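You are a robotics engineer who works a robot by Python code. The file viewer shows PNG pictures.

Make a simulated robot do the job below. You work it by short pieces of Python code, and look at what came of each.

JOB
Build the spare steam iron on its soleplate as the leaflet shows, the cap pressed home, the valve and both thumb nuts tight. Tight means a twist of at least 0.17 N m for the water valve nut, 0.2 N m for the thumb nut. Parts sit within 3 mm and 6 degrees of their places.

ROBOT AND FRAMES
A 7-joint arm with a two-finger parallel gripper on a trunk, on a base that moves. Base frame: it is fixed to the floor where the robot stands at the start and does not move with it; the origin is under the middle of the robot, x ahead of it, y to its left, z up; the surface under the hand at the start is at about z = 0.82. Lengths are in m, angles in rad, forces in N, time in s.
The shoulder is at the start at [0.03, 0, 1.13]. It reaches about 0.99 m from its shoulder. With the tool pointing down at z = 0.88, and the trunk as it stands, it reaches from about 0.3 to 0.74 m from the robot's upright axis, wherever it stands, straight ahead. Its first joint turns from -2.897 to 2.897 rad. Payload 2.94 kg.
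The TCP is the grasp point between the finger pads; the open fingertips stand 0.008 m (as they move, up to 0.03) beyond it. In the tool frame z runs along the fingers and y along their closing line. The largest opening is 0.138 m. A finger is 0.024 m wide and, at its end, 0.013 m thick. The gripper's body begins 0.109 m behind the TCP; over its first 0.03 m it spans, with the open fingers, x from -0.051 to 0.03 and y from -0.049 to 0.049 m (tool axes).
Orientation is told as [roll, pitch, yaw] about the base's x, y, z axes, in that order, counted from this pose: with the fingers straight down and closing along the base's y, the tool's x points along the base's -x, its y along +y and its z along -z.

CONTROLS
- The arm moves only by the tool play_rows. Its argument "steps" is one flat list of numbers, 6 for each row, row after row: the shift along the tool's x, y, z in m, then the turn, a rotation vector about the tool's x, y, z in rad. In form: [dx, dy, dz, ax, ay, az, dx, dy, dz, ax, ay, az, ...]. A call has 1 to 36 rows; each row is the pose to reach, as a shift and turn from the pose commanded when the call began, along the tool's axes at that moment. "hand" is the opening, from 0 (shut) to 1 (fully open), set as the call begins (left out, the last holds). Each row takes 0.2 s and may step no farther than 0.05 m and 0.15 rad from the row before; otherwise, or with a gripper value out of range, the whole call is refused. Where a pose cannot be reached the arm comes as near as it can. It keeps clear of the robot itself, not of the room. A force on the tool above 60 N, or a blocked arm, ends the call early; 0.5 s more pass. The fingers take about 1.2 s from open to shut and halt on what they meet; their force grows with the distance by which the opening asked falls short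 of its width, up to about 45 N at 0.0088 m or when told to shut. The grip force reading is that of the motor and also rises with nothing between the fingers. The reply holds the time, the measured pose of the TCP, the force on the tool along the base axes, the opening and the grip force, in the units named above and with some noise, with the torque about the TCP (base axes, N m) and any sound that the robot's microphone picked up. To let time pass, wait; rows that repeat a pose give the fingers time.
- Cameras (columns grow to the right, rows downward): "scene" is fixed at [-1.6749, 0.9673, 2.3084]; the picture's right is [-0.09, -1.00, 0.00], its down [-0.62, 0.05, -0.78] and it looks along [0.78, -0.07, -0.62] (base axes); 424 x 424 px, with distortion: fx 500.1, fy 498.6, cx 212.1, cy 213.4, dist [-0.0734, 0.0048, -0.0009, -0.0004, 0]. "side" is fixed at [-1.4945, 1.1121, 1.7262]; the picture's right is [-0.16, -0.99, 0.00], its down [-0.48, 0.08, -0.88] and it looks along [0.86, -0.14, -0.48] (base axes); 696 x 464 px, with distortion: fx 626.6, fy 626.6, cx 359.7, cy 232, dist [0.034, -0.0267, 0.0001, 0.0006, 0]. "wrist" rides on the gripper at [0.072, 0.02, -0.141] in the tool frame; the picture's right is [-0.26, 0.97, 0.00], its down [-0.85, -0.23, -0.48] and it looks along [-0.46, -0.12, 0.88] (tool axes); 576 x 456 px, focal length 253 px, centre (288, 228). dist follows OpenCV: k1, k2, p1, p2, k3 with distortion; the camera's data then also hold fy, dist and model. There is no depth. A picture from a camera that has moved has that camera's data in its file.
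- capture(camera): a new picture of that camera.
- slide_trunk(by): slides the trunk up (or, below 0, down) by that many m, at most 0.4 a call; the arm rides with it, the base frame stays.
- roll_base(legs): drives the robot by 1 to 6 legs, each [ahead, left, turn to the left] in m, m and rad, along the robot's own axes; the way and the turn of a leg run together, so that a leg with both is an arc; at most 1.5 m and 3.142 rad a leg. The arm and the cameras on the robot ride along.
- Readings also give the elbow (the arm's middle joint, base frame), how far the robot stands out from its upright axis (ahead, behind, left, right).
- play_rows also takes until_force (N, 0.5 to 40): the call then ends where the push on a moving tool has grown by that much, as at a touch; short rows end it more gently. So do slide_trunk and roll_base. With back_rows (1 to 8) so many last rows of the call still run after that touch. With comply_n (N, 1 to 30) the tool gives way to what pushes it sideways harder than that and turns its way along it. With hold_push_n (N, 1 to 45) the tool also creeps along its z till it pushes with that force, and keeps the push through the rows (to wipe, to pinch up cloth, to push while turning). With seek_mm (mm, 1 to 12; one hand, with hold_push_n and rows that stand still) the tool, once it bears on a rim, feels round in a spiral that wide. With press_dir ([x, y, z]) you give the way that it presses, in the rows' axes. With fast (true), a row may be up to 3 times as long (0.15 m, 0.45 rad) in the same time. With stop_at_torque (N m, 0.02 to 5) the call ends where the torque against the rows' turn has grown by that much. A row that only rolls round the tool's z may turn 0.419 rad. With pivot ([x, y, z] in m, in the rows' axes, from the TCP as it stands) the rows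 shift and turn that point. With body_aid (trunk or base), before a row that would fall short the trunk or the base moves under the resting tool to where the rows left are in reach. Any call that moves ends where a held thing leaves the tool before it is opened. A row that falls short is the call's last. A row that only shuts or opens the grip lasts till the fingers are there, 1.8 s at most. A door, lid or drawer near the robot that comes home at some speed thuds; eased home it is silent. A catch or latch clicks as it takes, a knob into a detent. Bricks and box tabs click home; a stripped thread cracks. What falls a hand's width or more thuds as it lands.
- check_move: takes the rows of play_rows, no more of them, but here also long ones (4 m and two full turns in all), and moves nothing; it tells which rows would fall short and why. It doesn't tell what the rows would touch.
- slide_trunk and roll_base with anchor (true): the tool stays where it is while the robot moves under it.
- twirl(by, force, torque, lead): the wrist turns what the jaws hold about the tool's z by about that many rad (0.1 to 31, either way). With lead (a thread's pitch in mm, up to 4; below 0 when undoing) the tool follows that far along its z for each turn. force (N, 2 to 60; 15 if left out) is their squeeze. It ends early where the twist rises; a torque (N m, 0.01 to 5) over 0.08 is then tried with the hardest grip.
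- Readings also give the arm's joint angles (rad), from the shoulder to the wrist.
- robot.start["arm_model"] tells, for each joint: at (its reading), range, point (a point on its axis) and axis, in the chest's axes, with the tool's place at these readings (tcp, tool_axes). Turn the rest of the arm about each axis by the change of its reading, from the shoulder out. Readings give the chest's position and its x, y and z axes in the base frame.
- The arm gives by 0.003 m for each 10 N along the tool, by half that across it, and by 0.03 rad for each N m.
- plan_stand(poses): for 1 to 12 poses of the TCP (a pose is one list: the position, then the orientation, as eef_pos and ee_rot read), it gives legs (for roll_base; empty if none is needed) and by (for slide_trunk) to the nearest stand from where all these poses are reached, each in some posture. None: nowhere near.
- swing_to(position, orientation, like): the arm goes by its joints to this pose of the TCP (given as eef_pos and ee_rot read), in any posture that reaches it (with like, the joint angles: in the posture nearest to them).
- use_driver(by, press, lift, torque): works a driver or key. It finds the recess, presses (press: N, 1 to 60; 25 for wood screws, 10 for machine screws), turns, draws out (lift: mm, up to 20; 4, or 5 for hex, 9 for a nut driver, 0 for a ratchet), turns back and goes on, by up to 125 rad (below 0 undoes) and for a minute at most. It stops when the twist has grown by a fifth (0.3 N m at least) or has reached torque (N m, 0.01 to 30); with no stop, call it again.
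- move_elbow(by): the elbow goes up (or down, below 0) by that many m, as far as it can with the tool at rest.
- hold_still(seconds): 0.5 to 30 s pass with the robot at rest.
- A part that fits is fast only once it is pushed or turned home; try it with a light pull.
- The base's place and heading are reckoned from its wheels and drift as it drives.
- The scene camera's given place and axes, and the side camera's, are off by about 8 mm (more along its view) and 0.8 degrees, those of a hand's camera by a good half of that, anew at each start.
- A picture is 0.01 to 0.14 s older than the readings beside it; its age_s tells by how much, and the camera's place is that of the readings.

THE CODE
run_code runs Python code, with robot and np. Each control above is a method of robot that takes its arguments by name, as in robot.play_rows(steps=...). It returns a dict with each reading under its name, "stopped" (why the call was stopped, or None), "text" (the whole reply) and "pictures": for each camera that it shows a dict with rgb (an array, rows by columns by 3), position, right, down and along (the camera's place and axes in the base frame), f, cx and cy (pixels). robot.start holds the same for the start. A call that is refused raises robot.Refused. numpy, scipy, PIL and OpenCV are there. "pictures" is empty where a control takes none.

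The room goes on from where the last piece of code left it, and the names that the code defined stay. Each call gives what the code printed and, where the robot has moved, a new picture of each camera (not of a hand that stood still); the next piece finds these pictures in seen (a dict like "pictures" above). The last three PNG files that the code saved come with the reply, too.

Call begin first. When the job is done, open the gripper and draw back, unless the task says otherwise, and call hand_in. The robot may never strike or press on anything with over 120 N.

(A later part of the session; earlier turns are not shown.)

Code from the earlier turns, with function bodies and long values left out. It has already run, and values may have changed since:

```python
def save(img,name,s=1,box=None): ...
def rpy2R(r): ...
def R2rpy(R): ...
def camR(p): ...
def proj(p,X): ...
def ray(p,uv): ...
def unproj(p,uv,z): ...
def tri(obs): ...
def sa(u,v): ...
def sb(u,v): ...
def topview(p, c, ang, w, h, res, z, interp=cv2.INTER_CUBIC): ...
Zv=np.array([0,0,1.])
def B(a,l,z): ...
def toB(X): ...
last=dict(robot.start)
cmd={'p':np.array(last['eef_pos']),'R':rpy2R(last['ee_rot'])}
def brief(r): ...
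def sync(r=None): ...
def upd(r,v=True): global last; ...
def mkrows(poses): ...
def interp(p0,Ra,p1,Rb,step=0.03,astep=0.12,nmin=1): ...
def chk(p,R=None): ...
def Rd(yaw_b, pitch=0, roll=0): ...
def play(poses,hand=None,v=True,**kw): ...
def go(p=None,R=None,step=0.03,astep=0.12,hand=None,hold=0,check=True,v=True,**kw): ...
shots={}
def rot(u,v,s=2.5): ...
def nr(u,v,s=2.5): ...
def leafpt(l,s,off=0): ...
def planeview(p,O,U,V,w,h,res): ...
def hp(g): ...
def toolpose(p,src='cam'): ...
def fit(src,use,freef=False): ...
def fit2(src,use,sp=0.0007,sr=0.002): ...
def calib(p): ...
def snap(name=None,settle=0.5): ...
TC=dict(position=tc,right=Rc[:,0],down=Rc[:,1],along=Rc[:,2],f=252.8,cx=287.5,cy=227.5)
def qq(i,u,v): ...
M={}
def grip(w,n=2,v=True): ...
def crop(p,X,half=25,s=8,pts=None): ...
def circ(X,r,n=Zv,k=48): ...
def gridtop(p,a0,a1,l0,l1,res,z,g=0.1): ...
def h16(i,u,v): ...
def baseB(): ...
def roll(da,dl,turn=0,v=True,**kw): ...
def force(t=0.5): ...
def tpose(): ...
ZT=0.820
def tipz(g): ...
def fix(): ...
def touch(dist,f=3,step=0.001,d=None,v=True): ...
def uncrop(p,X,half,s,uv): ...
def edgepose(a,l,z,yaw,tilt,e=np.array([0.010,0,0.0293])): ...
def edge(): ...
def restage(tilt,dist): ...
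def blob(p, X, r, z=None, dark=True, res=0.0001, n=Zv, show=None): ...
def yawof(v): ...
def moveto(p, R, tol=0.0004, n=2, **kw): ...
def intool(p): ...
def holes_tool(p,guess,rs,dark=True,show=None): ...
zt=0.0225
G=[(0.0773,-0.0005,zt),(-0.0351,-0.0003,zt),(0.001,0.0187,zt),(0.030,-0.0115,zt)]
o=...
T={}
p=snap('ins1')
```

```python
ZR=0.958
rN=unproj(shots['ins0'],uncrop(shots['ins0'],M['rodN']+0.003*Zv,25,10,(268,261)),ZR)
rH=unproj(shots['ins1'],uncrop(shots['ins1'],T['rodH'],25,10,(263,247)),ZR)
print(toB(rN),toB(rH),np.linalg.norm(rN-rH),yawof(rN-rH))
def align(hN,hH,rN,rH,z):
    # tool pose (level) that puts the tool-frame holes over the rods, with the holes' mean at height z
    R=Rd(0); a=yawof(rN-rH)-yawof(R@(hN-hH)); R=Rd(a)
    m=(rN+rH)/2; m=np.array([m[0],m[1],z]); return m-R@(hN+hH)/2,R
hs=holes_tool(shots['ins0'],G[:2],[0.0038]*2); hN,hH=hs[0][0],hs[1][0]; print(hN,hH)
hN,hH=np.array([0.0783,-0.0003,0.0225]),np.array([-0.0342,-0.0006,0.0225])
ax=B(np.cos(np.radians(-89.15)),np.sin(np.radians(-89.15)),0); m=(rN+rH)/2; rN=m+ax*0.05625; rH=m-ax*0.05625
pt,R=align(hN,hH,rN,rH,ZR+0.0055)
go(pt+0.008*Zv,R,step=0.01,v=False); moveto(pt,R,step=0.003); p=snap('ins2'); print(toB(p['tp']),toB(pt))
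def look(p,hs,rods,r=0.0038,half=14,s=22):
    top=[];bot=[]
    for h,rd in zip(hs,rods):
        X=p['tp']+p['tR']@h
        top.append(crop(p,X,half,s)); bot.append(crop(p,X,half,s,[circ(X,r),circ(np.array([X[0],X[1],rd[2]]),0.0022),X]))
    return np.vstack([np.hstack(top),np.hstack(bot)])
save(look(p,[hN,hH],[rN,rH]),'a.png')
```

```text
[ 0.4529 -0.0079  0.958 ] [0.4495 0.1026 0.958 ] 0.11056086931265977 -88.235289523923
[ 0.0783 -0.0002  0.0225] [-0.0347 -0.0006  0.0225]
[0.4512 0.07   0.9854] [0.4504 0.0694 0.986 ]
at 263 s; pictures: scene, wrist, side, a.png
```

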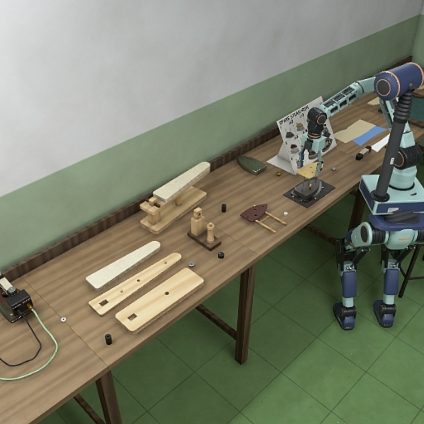

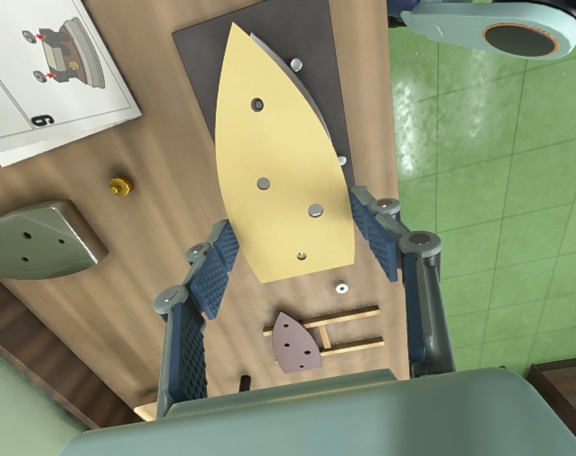

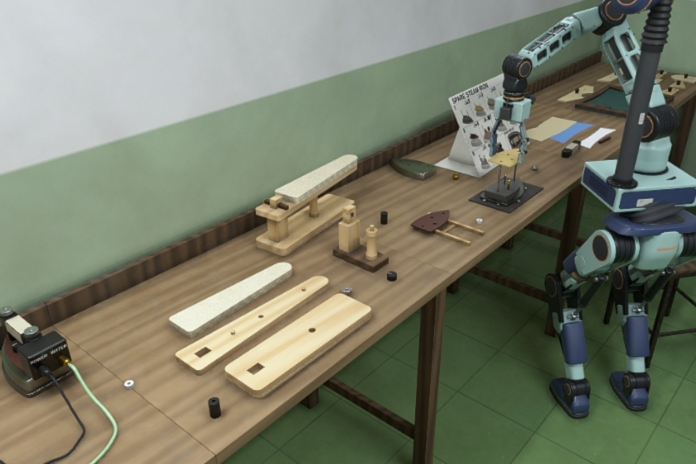

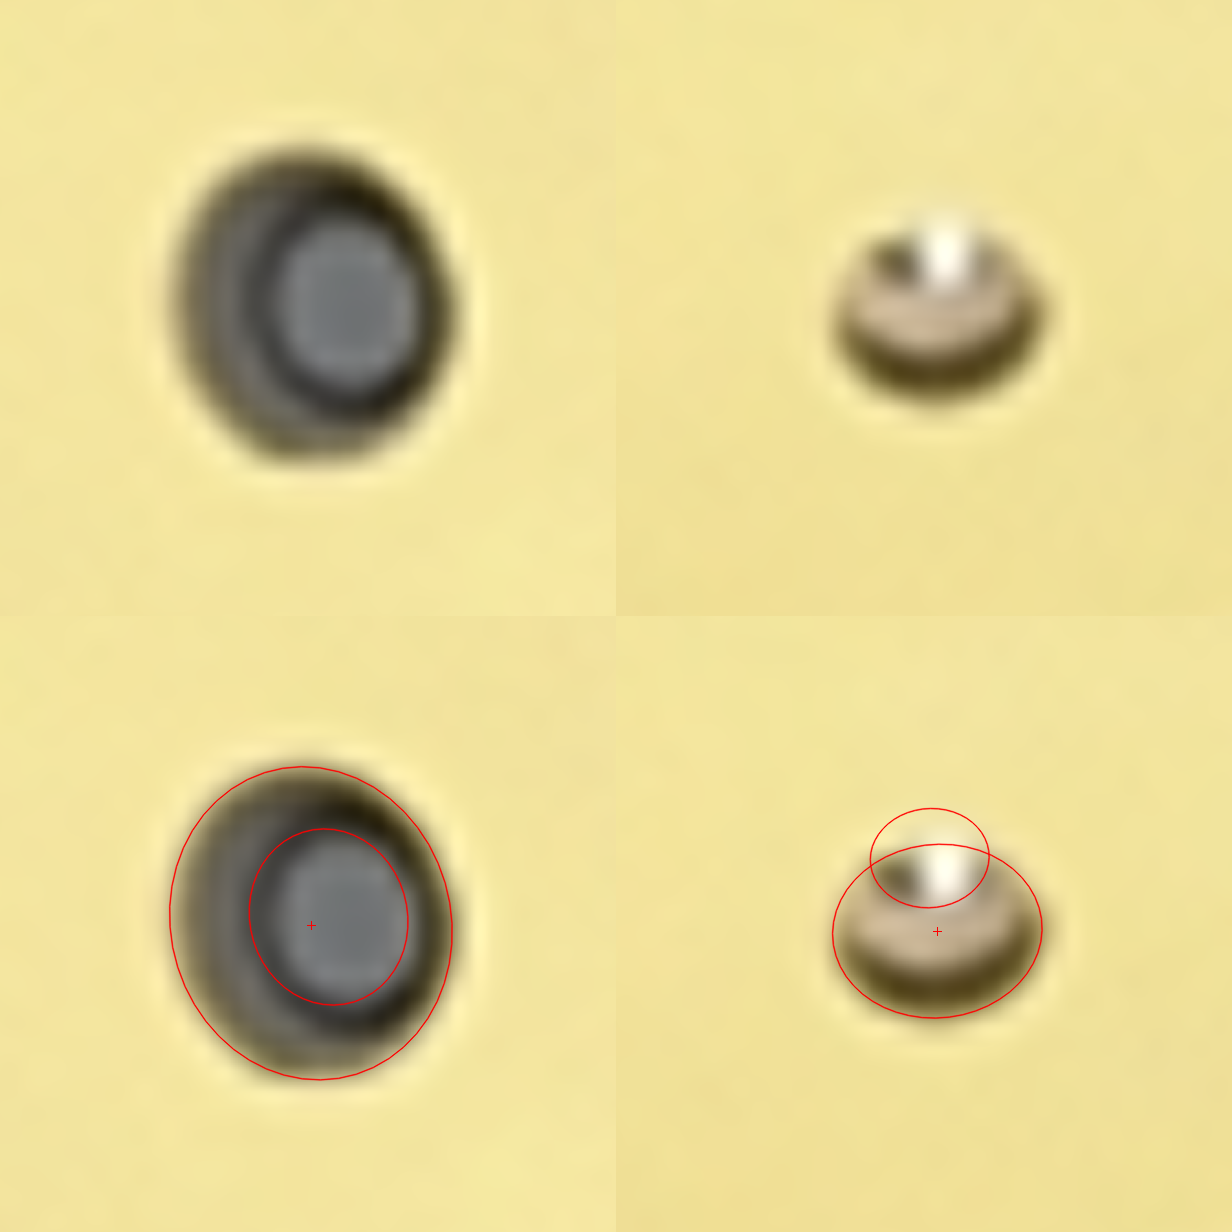

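```python
go(cmd['p']+cmd['R']@np.array([0,0.0003,0]),v=False)
touch(0.012,f=3,step=0.0007); p=snap('ins3'); print(last['mean force'])
save(look(p,[hN,hH],[rN,rH],half=20,s=15)[:600],'a.png')
```

```text
no touch, at [0.4511 0.0699 0.973 ] F [-0.4, 0.5, -1.0] M [-0.03, 0.01, -0.01] gap 0.0875 []
[-0.53, -0.16, -0.25]
at 268 s; pictures: scene, wrist, side, a.png
```

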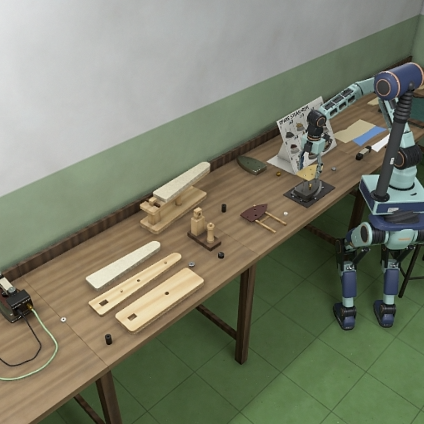

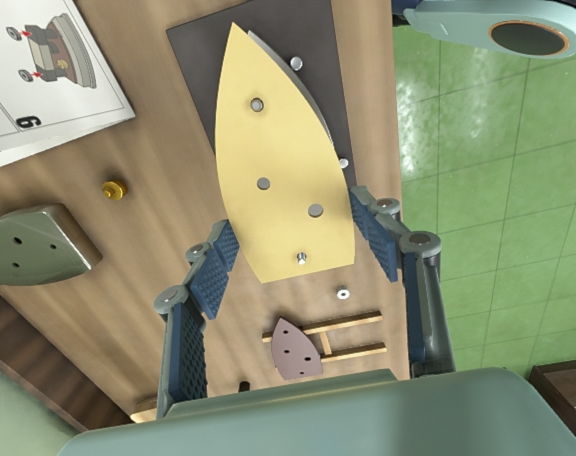

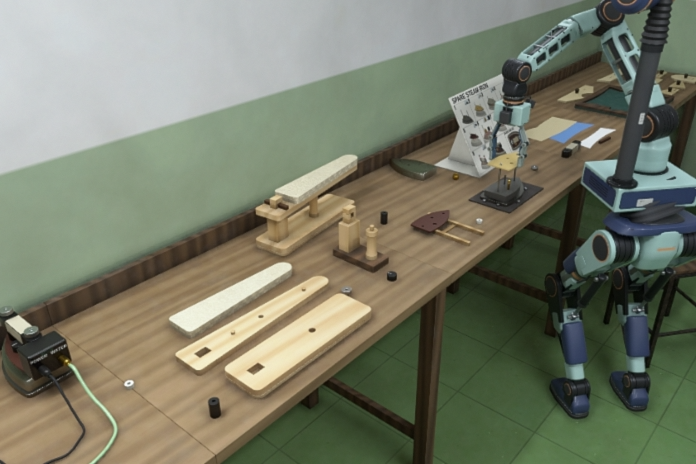

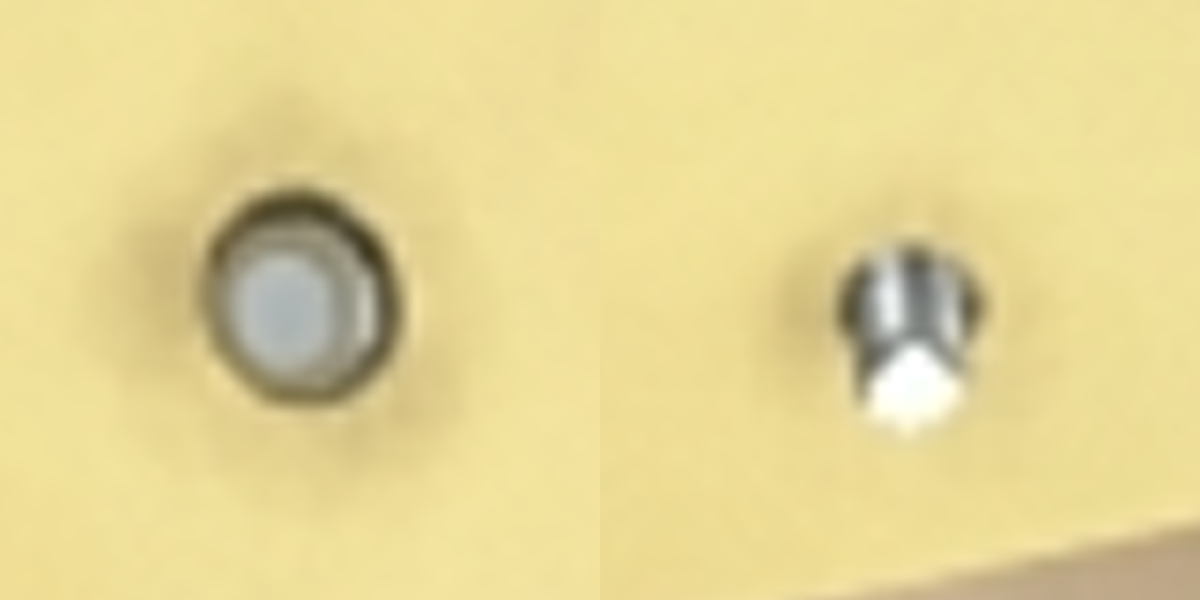

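```python
r=touch(0.048,f=4,step=0.002)
if not r['stopped']: r=touch(0.012,f=3,step=0.0008)
if not r['stopped']: r=touch(0.022,f=4,step=0.0015)
if not r['stopped']: r=touch(0.012,f=3,step=0.0007)
p=snap('ins4'); print(last['mean force'],last['moment'])
save(p['rgb'],'a.png',2)
```

```text
no touch, at [0.4502 0.0689 0.9247] F [0.6, 0.6, -0.1] M [0.01, 0.03, 0.03] gap 0.0875 []
no touch, at [0.4511 0.0689 0.9139] F [-2.0, -0.5, 0.9] M [-0.03, 0.04, -0.02] gap 0.0875 []
no touch, at [0.4507 0.0682 0.8911] F [-1.0, 1.4, 1.4] M [0.03, 0.04, -0.01] gap 0.0875 []
TOUCH stopped in row 13: the force on the tool at [0.4517 0.0686 0.8852] F [-0.9, 0.2, 0.2] M [0.03, 0.0, 0.02] gap 0.0875 []
[-0.02, 0.02, -0.13] [-0.03, 0.02, -0.02]
at 284 s; pictures: scene, wrist, side, a.png
```

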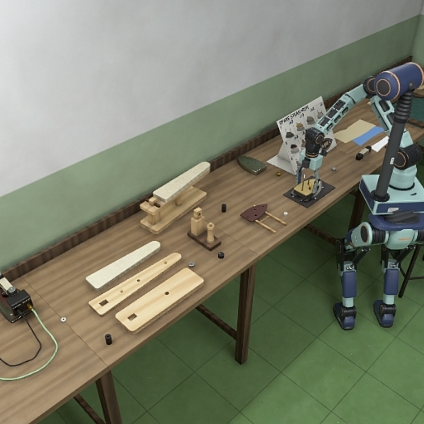

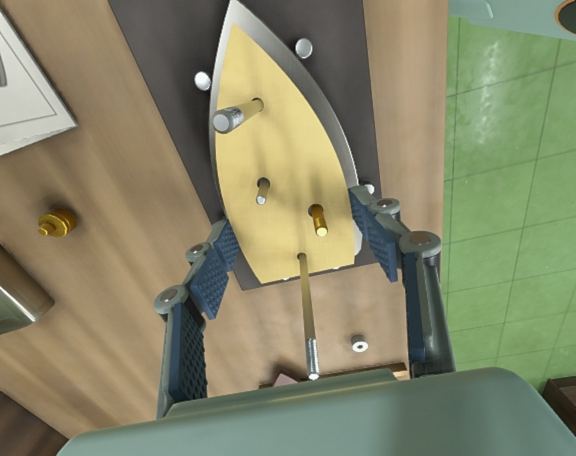

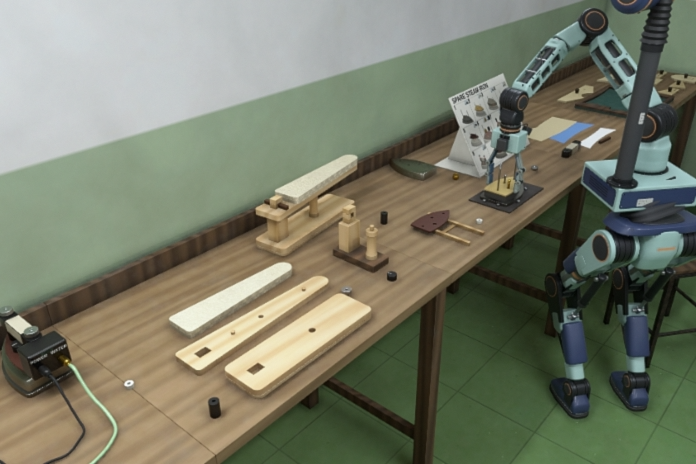

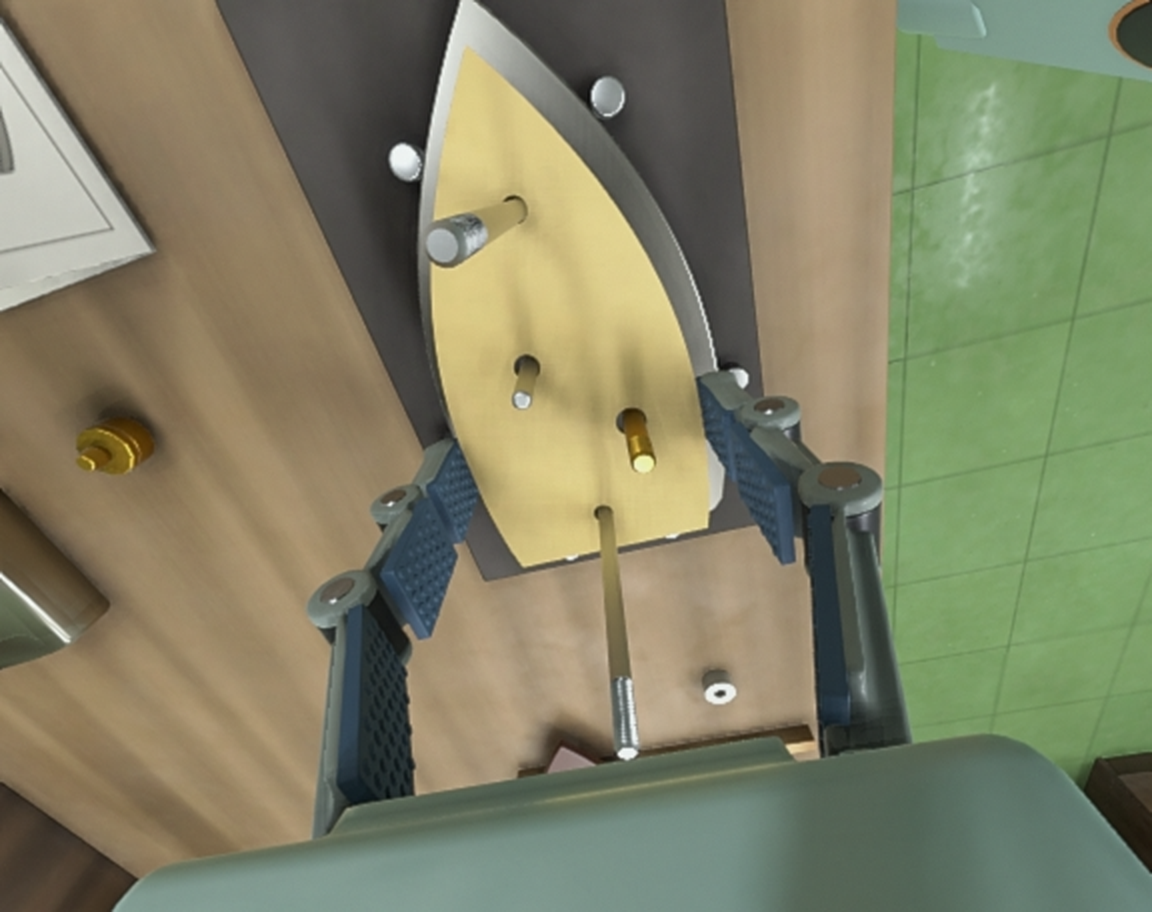

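```python
grip(0.11,v=False)
go(cmd['p']+0.13*Zv,step=0.015,v=False); snap('after_gasket')
go(B(0.47,-0.2,1.03),Rd(0),v=False)
go(B(0.52,-0.55,1.0),Rd(-25,15),hand=1,v=False)
go(B(0.62,-0.66,0.98),Rd(-20,20),v=False); snap('cl0')
save(np.hstack([shots['after_gasket']['rgb'],shots['cl0']['rgb']]),'a.png',1.6)
save(np.vstack([gridtop(shots[k],0.5,0.80,-0.92,-0.48,0.0005,0.821,0.05) for k in ('gk0','cl0')]),'b.png')
```

```text
at 296 s; pictures: scene, wrist, side, a.png, b.png
```

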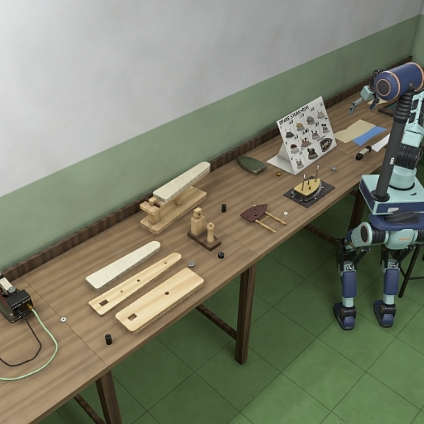

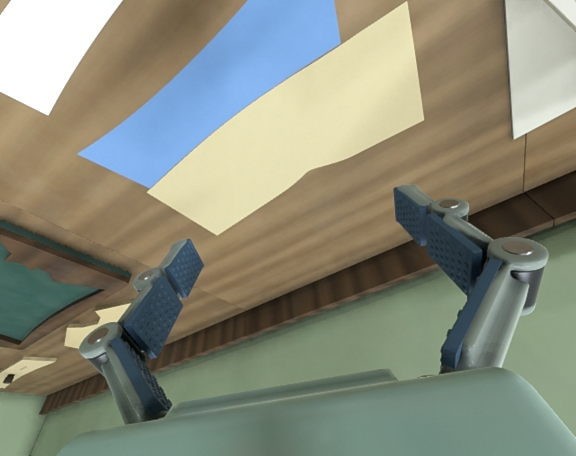

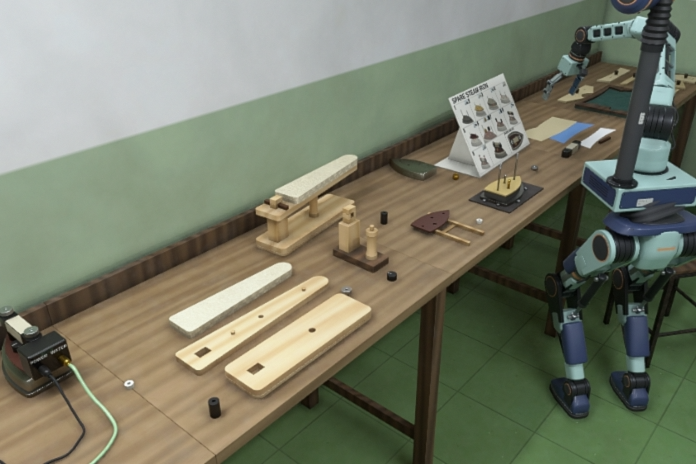

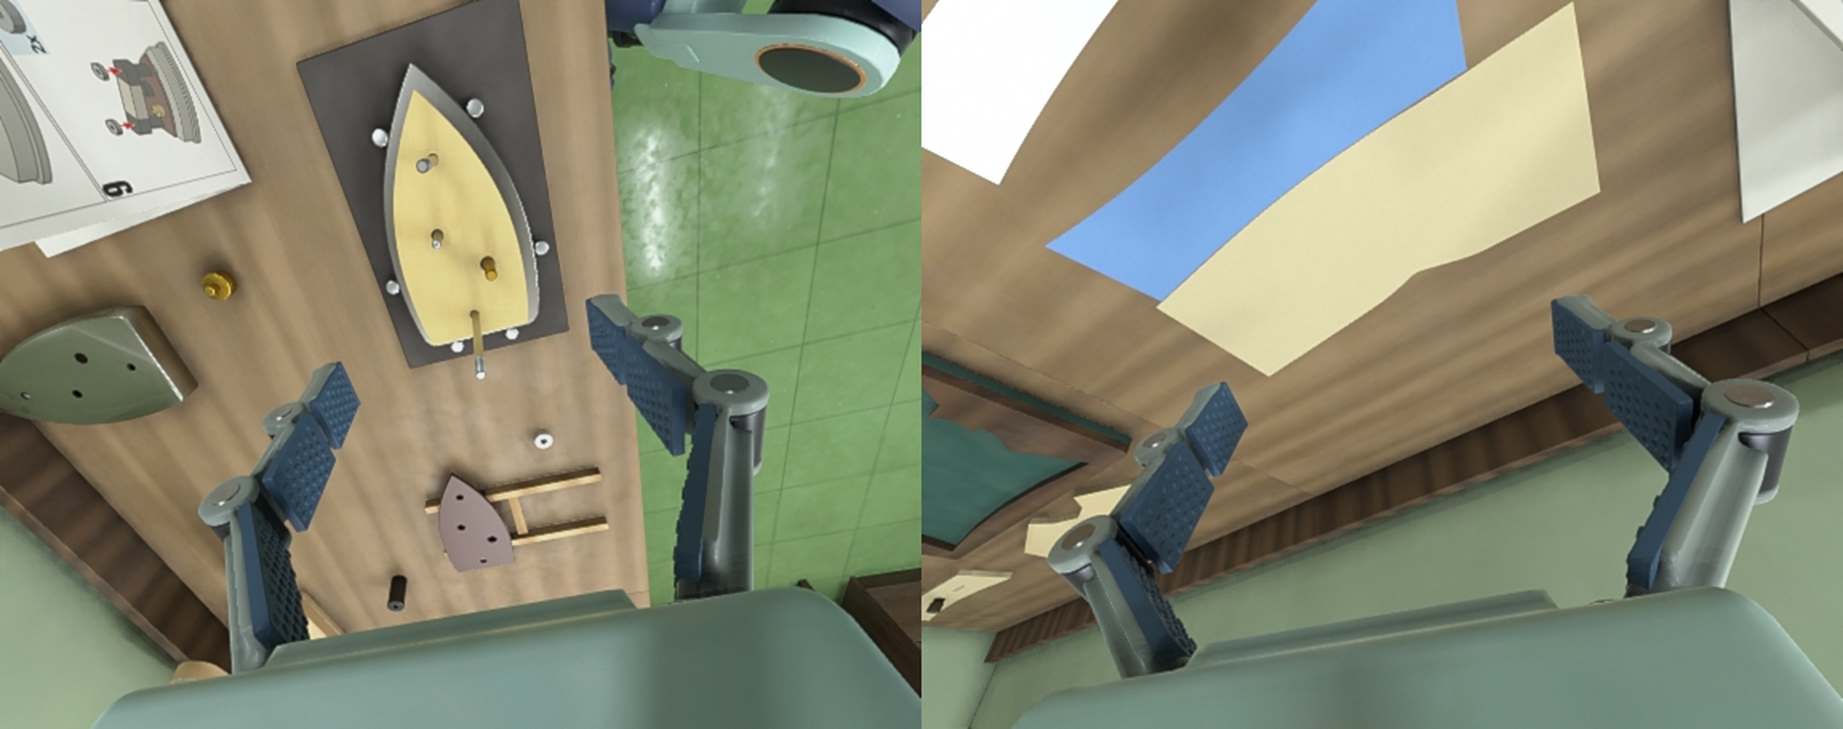

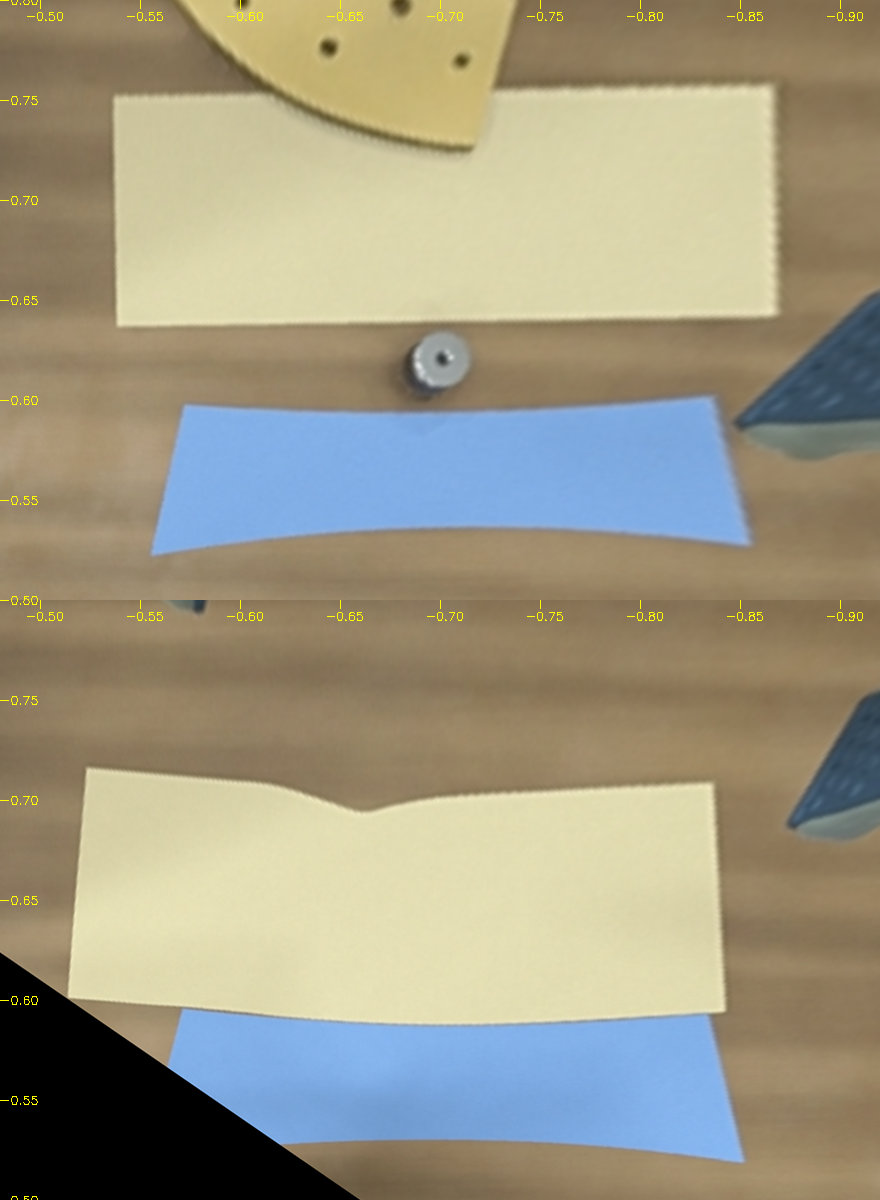

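```python
go(*edgepose(0.682,-0.665,ZT+0.04,-30,24),hand=0.012/0.138,v=False)
force(); fix(); go(*edgepose(0.682,-0.665,ZT+0.007,-30,24),step=0.008,v=False)
touch(0.012,step=0.0008); go(cmd['p']-0.0007*Zv,v=False); print(force())
go(cmd['p']+B(0.028,-0.012,0),step=0.003,v=False); print(force()); snap('cl1')
go(cmd['p']+B(0.027,-0.012,0),step=0.003,v=False); print(force()); snap('cl2')
go(cmd['p']+0.02*Zv,step=0.005,v=False)
go(B(0.62,-0.66,0.98),Rd(-20,20),hand=1,v=False); snap('cl3')
save(np.hstack([shots['cl1']['rgb'],shots['cl2']['rgb']]),'a.png',1.4)
save(np.vstack([gridtop(shots[k],0.5,0.80,-0.92,-0.48,0.0005,0.821,0.05) for k in ('gk0','cl3')]),'b.png')
```

```text
TOUCH stopped in row 12: the force on the tool at [ 0.6814 -0.6628  0.8509] F [-0.2, -0.1, -0.7] M [0.01, 0.06, 0.04] gap 0.0124 []
[ 0.42 -0.19  2.42]
[-0.34  0.07  0.56]
[-0.74 -0.02  2.52]
at 313 s; pictures: scene, wrist, side, a.png, b.png
```

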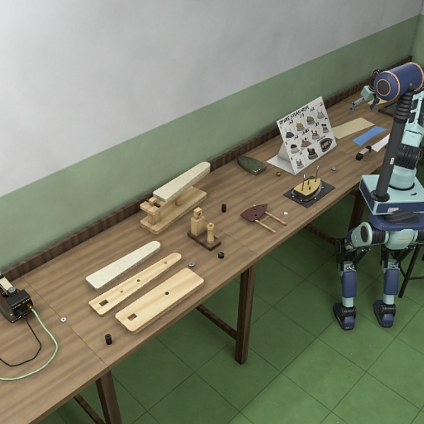

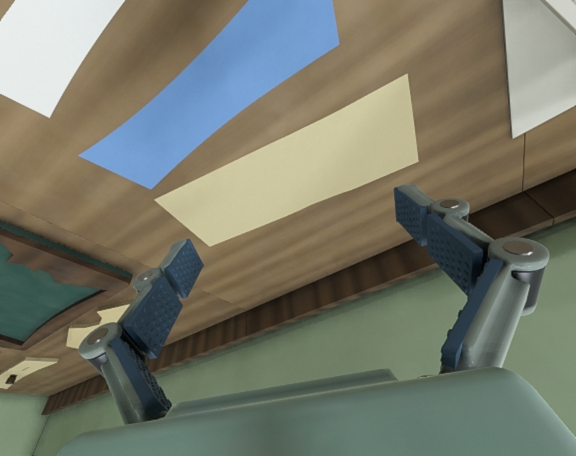

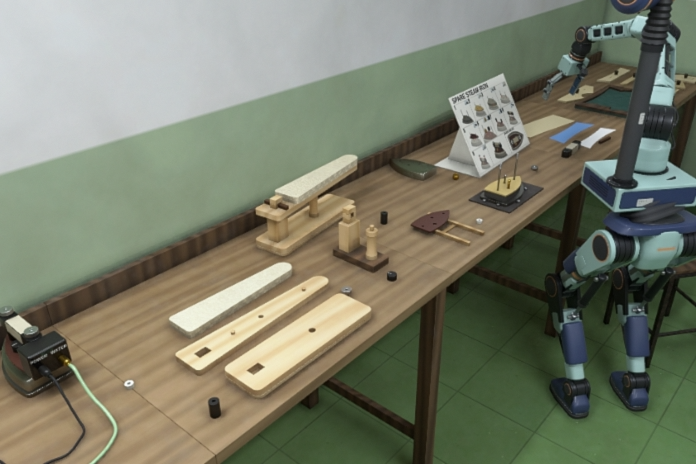

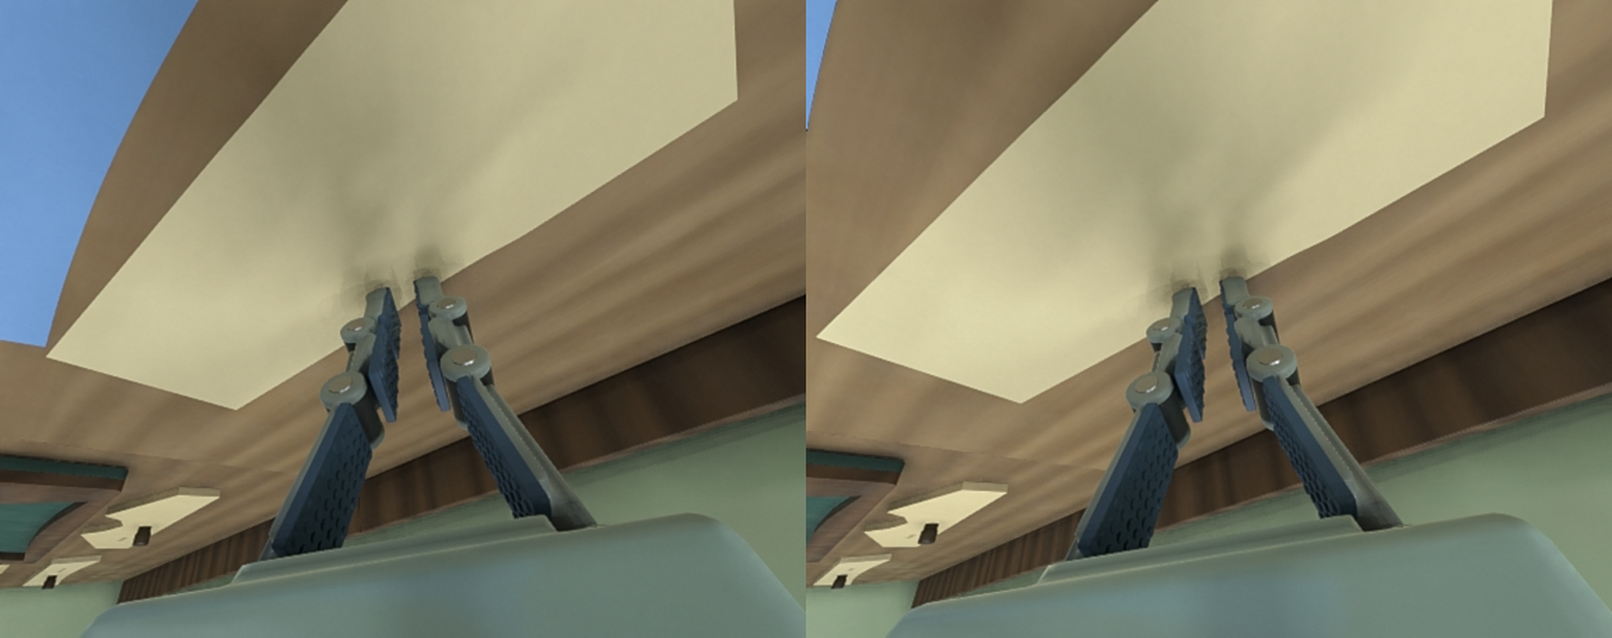

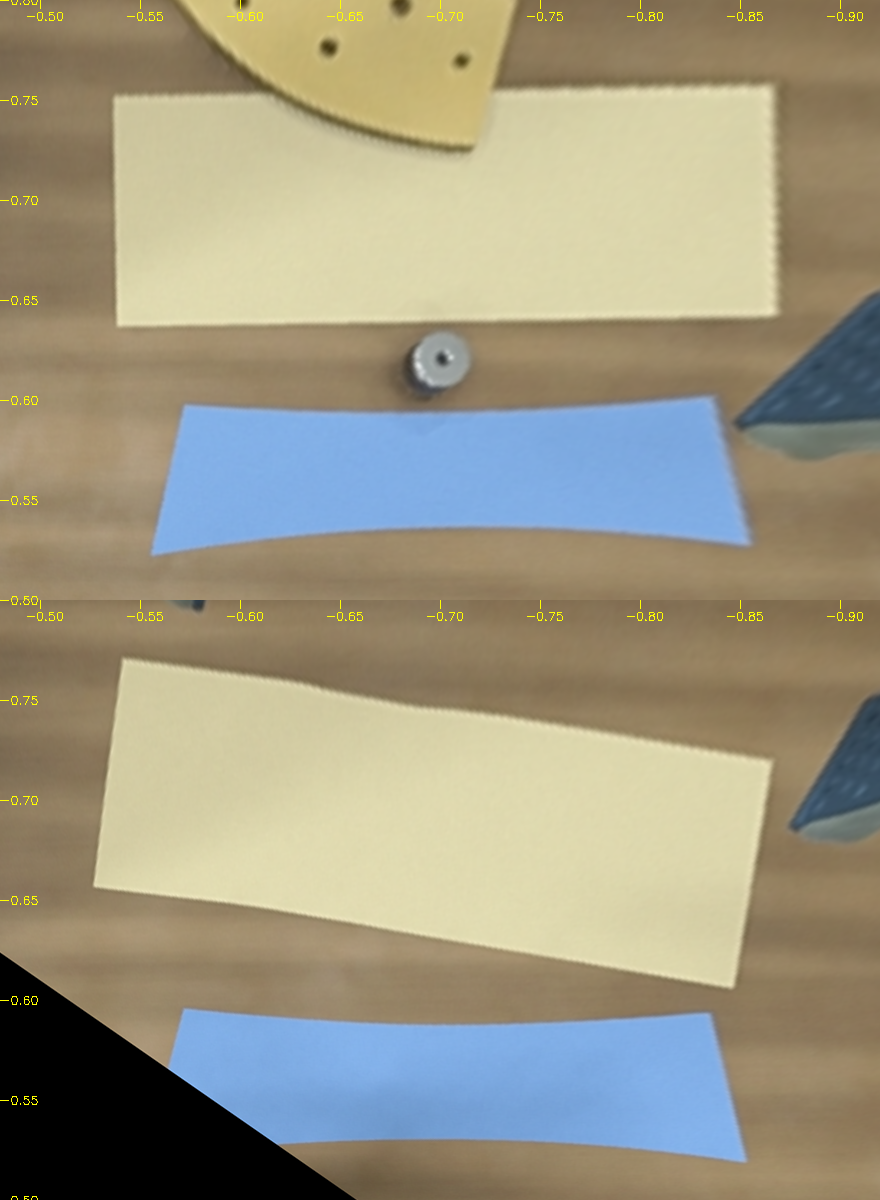

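```python
go(*edgepose(0.665,-0.81,ZT+0.04,-46,38),hand=0.012/0.138,v=False)
force(); fix(); go(*edgepose(0.665,-0.81,ZT+0.007,-46,38),step=0.008,v=False)
touch(0.012,step=0.0008); go(cmd['p']-0.0009*Zv,v=False); print(force())
go(cmd['p']+B(0.030,-0.006,0),step=0.003,v=False); print(force())
go(cmd['p']+0.02*Zv,step=0.005,v=False)
go(B(0.62,-0.66,0.98),Rd(-20,20),hand=1,v=False); snap('cl4')
save(np.vstack([gridtop(shots[k],0.5,0.80,-0.92,-0.48,0.0005,0.821,0.05) for k in ('gk0','cl4')]),'b.png')
```

```text
TOUCH stopped in row 12: the force on the tool at [ 0.6588 -0.8055  0.8507] F [0.9, -0.5, 1.0] M [0.03, 0.02, 0.01] gap 0.0125 []
[-0.2   0.15  2.26]
[-0.5   0.01  2.74]
at 327 s; pictures: scene, wrist, side, b.png
```

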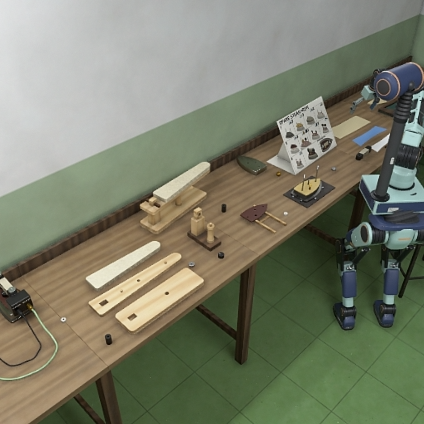

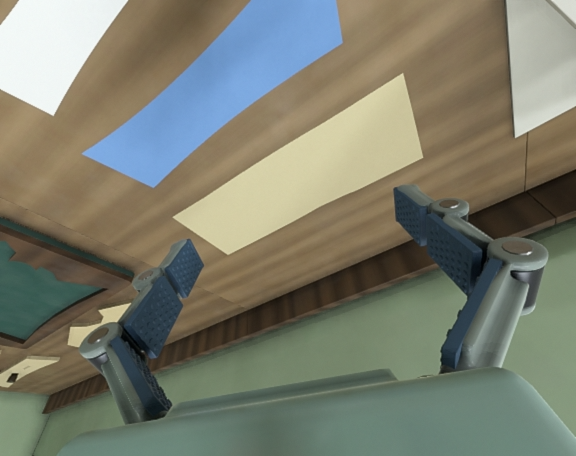

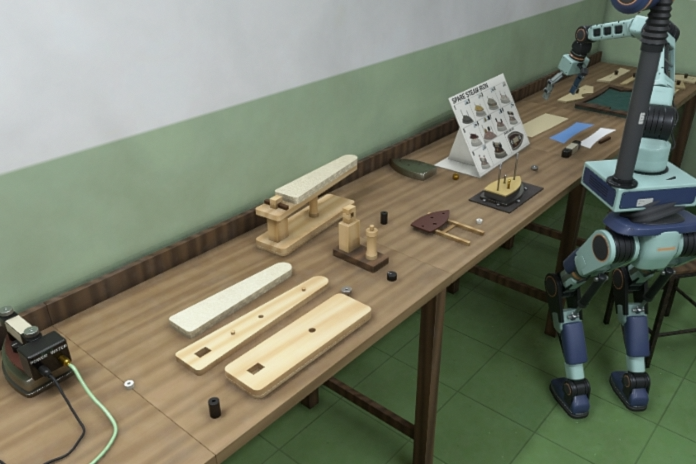

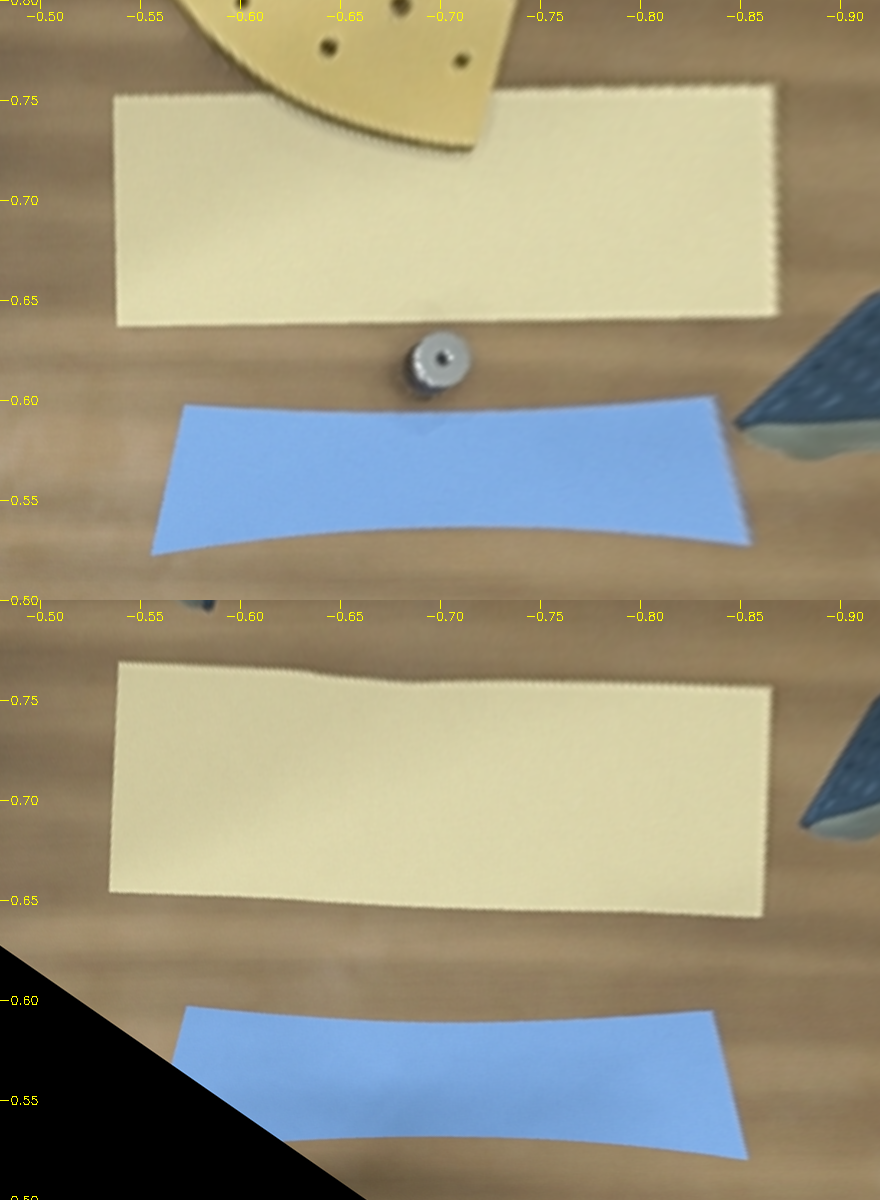

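```python
go(B(0.47,-0.35,1.06),Rd(-15,0),v=False)
upd(robot.slide_trunk(by=0.05),False); force(); fix()
roll(-0.01,0.22); force(); fix()
go(B(0.55,0.09,1.08),Rd(0),v=False)
go(B(0.74,0.09,0.97),Rd(0),v=False); snap('sh0')
go(B(0.70,0.10,0.93),Rd(0,20),v=False); snap('sh1')
save(np.hstack([shots['sh0']['rgb'],shots['sh1']['rgb']]),'a.png',1.6)
save(np.hstack([gridtop(shots[k],0.68,0.95,-0.04,0.2,0.0003,0.849,0.02) for k in ('sh0','sh1')]),'b.png')
```

```text
dt 2.30 (array([0.0767, 0.0314]), np.float64(-39.71352110243459)) cmd err [ 0.0004 -0.0009 -0.0013]
t=334.2 B [ 0.4581 -0.1362  1.1086] rpy [-0.004 -0.001  0.438] F [0.3, -0.1, 1.0] M [-0.01, -0.03, 0.0] gap 0.1376 gf 0.3 stop: None
at 341 s; pictures: scene, wrist, side, a.png, b.png
```

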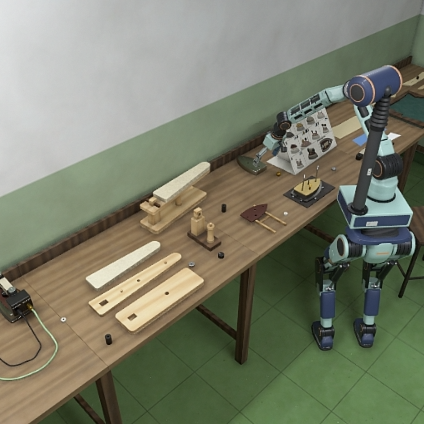

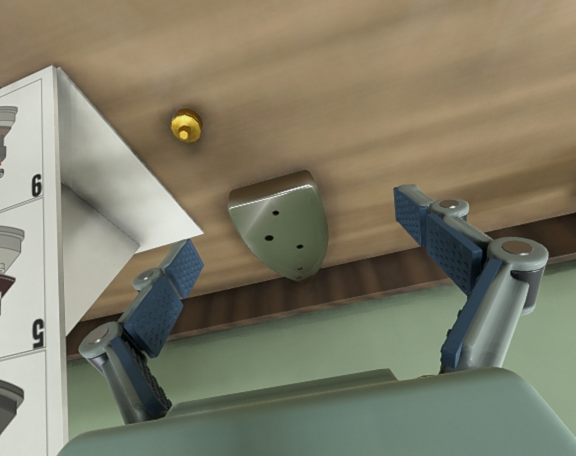

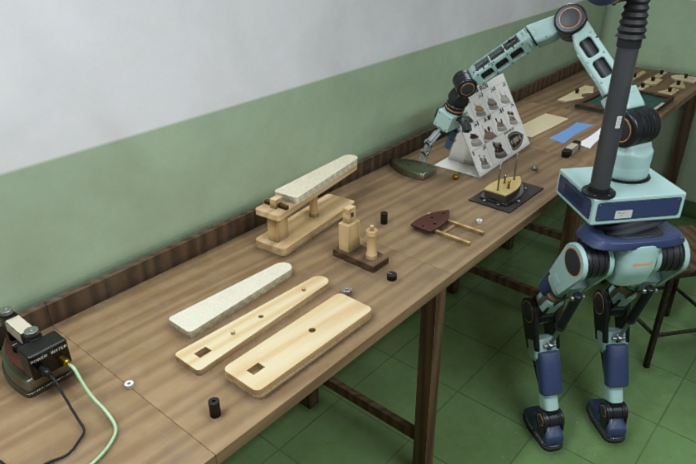

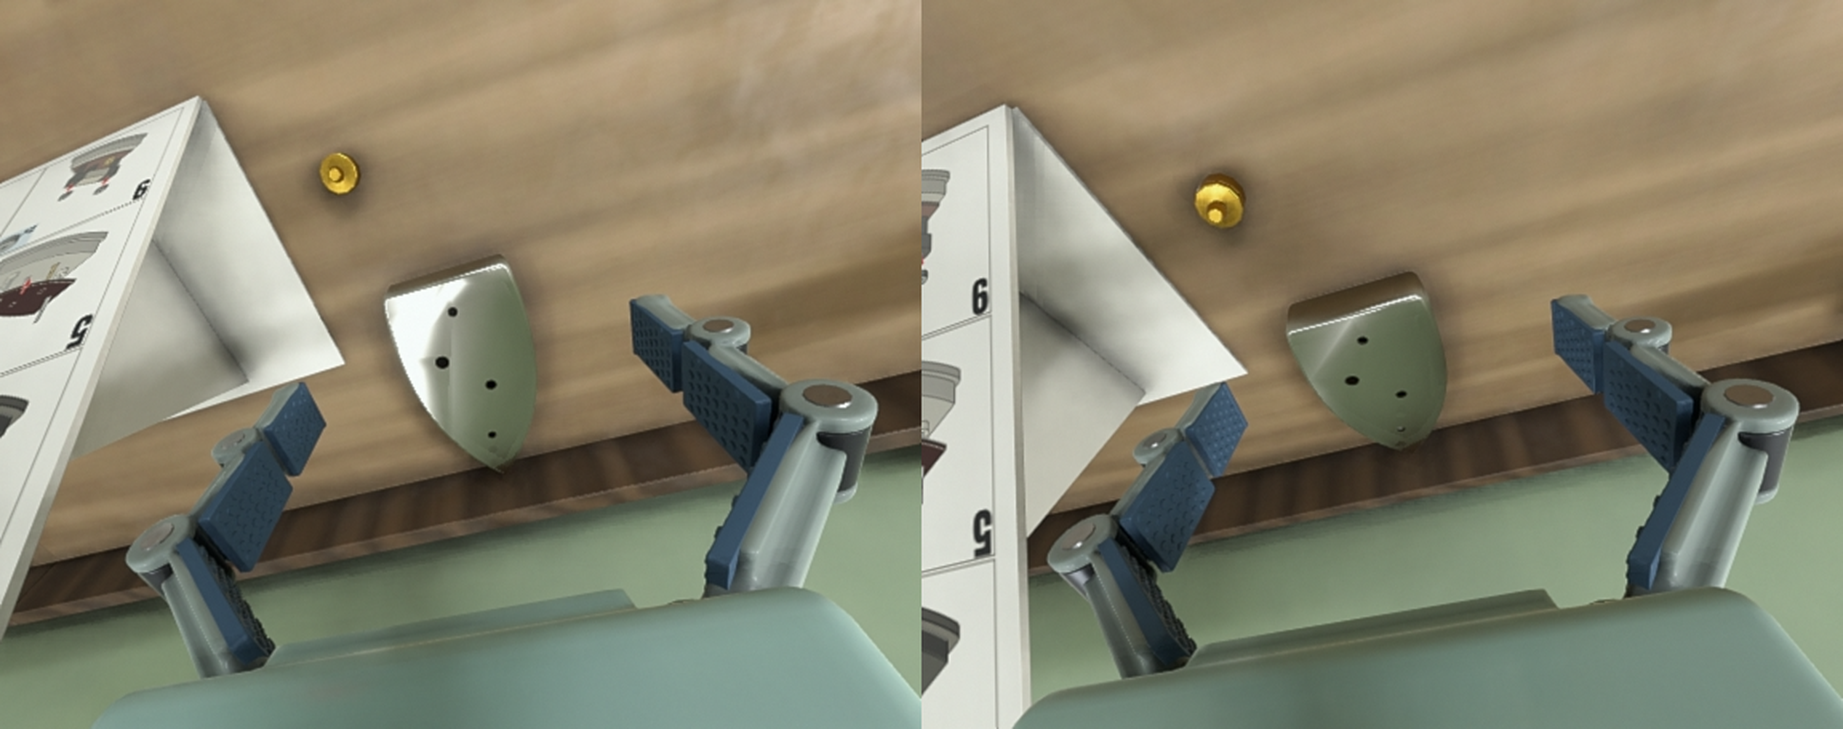

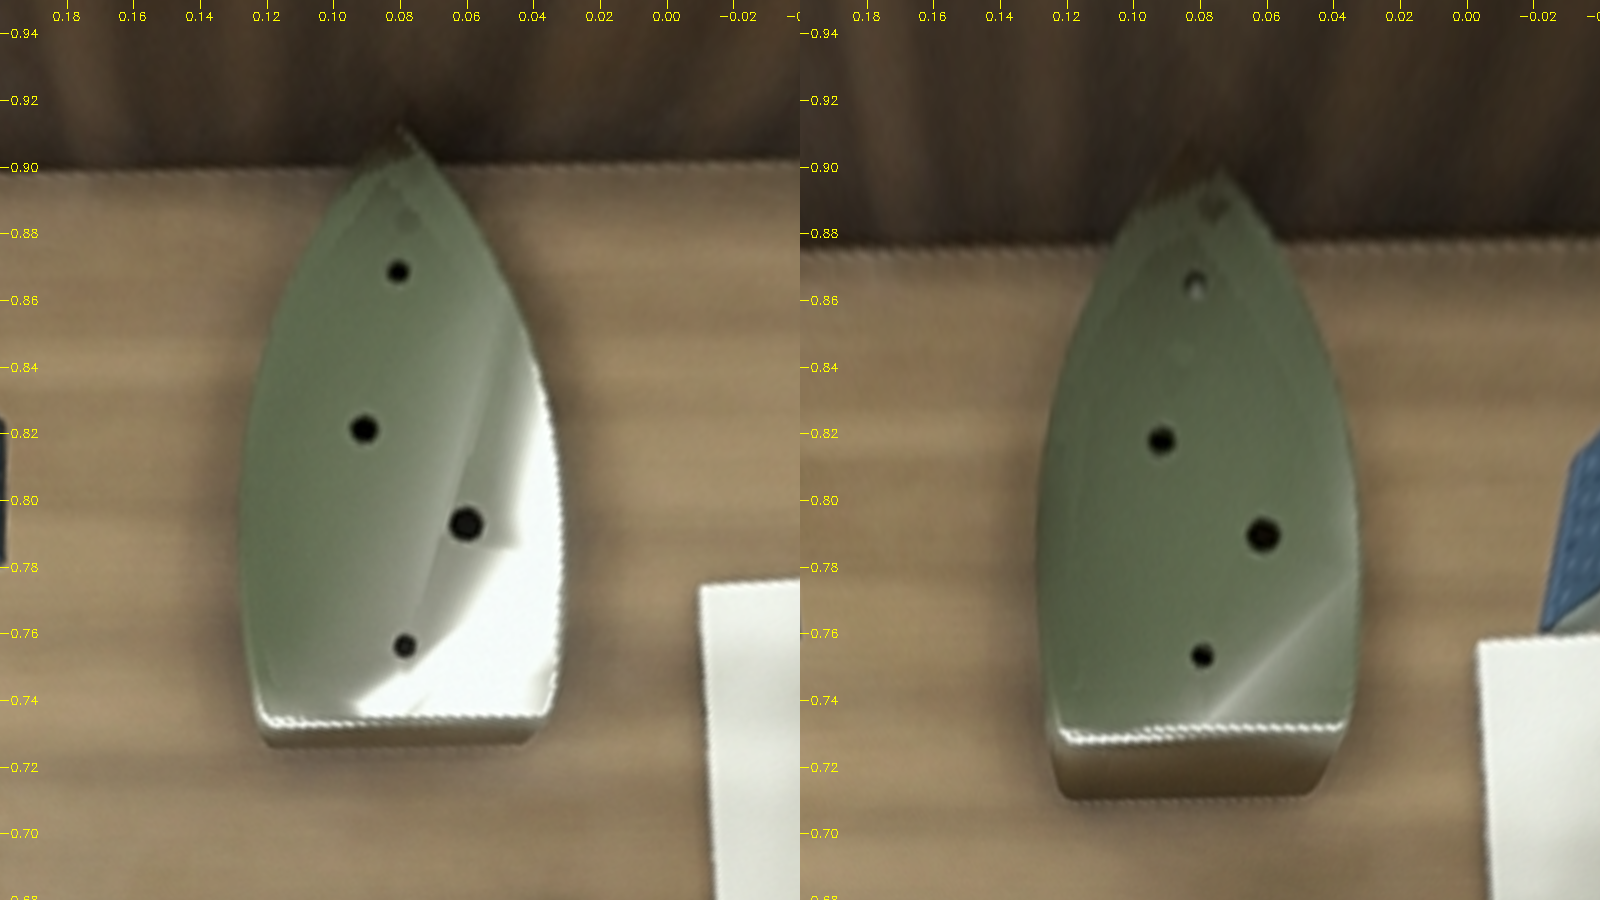

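```python
def find4(p,guess,z,show=None,rs=(0.0036,0.0036,0.0053,0.0043)):
    return [blob(p,B(a,l,z),r,show=show)[0] for (a,l),r in zip(guess,rs)]
gs=[(0.8685,0.0805),(0.756,0.0785),(0.793,0.060),(0.821,0.0905)]
sh=[]
H0=find4(shots['sh0'],gs,0.849,sh); print([toB(h) for h in H0],np.linalg.norm(H0[0]-H0[1]),yawof(H0[0]-H0[1]))
ax=(H0[0]-H0[1])/np.linalg.norm(H0[0]-H0[1]); gp=H0[1]+0.040*ax; R=Rd(yawof(ax))
print(chk(np.array([gp[0],gp[1],0.849]),R),chk(np.array([gp[0],gp[1],0.89]),R))
go(B(0.74,0.08,0.93),R,hand=0.113/0.138,v=False)
moveto(np.array([gp[0],gp[1],0.88]),R,step=0.015); p=snap('sh2')
H1=find4(p,gs,0.849,sh); print([toB(h) for h in H1],np.linalg.norm(H1[0]-H1[1]),yawof(H1[0]-H1[1]))
print([p['tR'].T@(h-p['tp']) for h in H1])
save(p['rgb'],'a.png',2); save(np.vstack([np.hstack(sh[:4]),np.hstack(sh[4:])]),'b.png')
```

```text
[array([0.8685, 0.0806, 0.849 ]), array([0.7563, 0.0787, 0.849 ]), array([0.7928, 0.0603, 0.849 ]), array([0.8213, 0.0908, 0.849 ])] 0.11225164832510065 1.0002831101940441
every row is in reach every row is in reach
[array([0.8678, 0.0838, 0.849 ]), array([0.7568, 0.0824, 0.849 ]), array([0.7895, 0.0617, 0.849 ]), array([0.8217, 0.0863, 0.849 ])] 0.11106115894369867 0.7288889208478959
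[array([-0.0705,  0.0029,  0.0304]), array([0.0405, 0.0034, 0.0303]), array([ 0.0081, -0.0179,  0.0303]), array([-0.0245,  0.0063,  0.0303])]
at 346 s; pictures: scene, wrist, side, a.png, b.png
```

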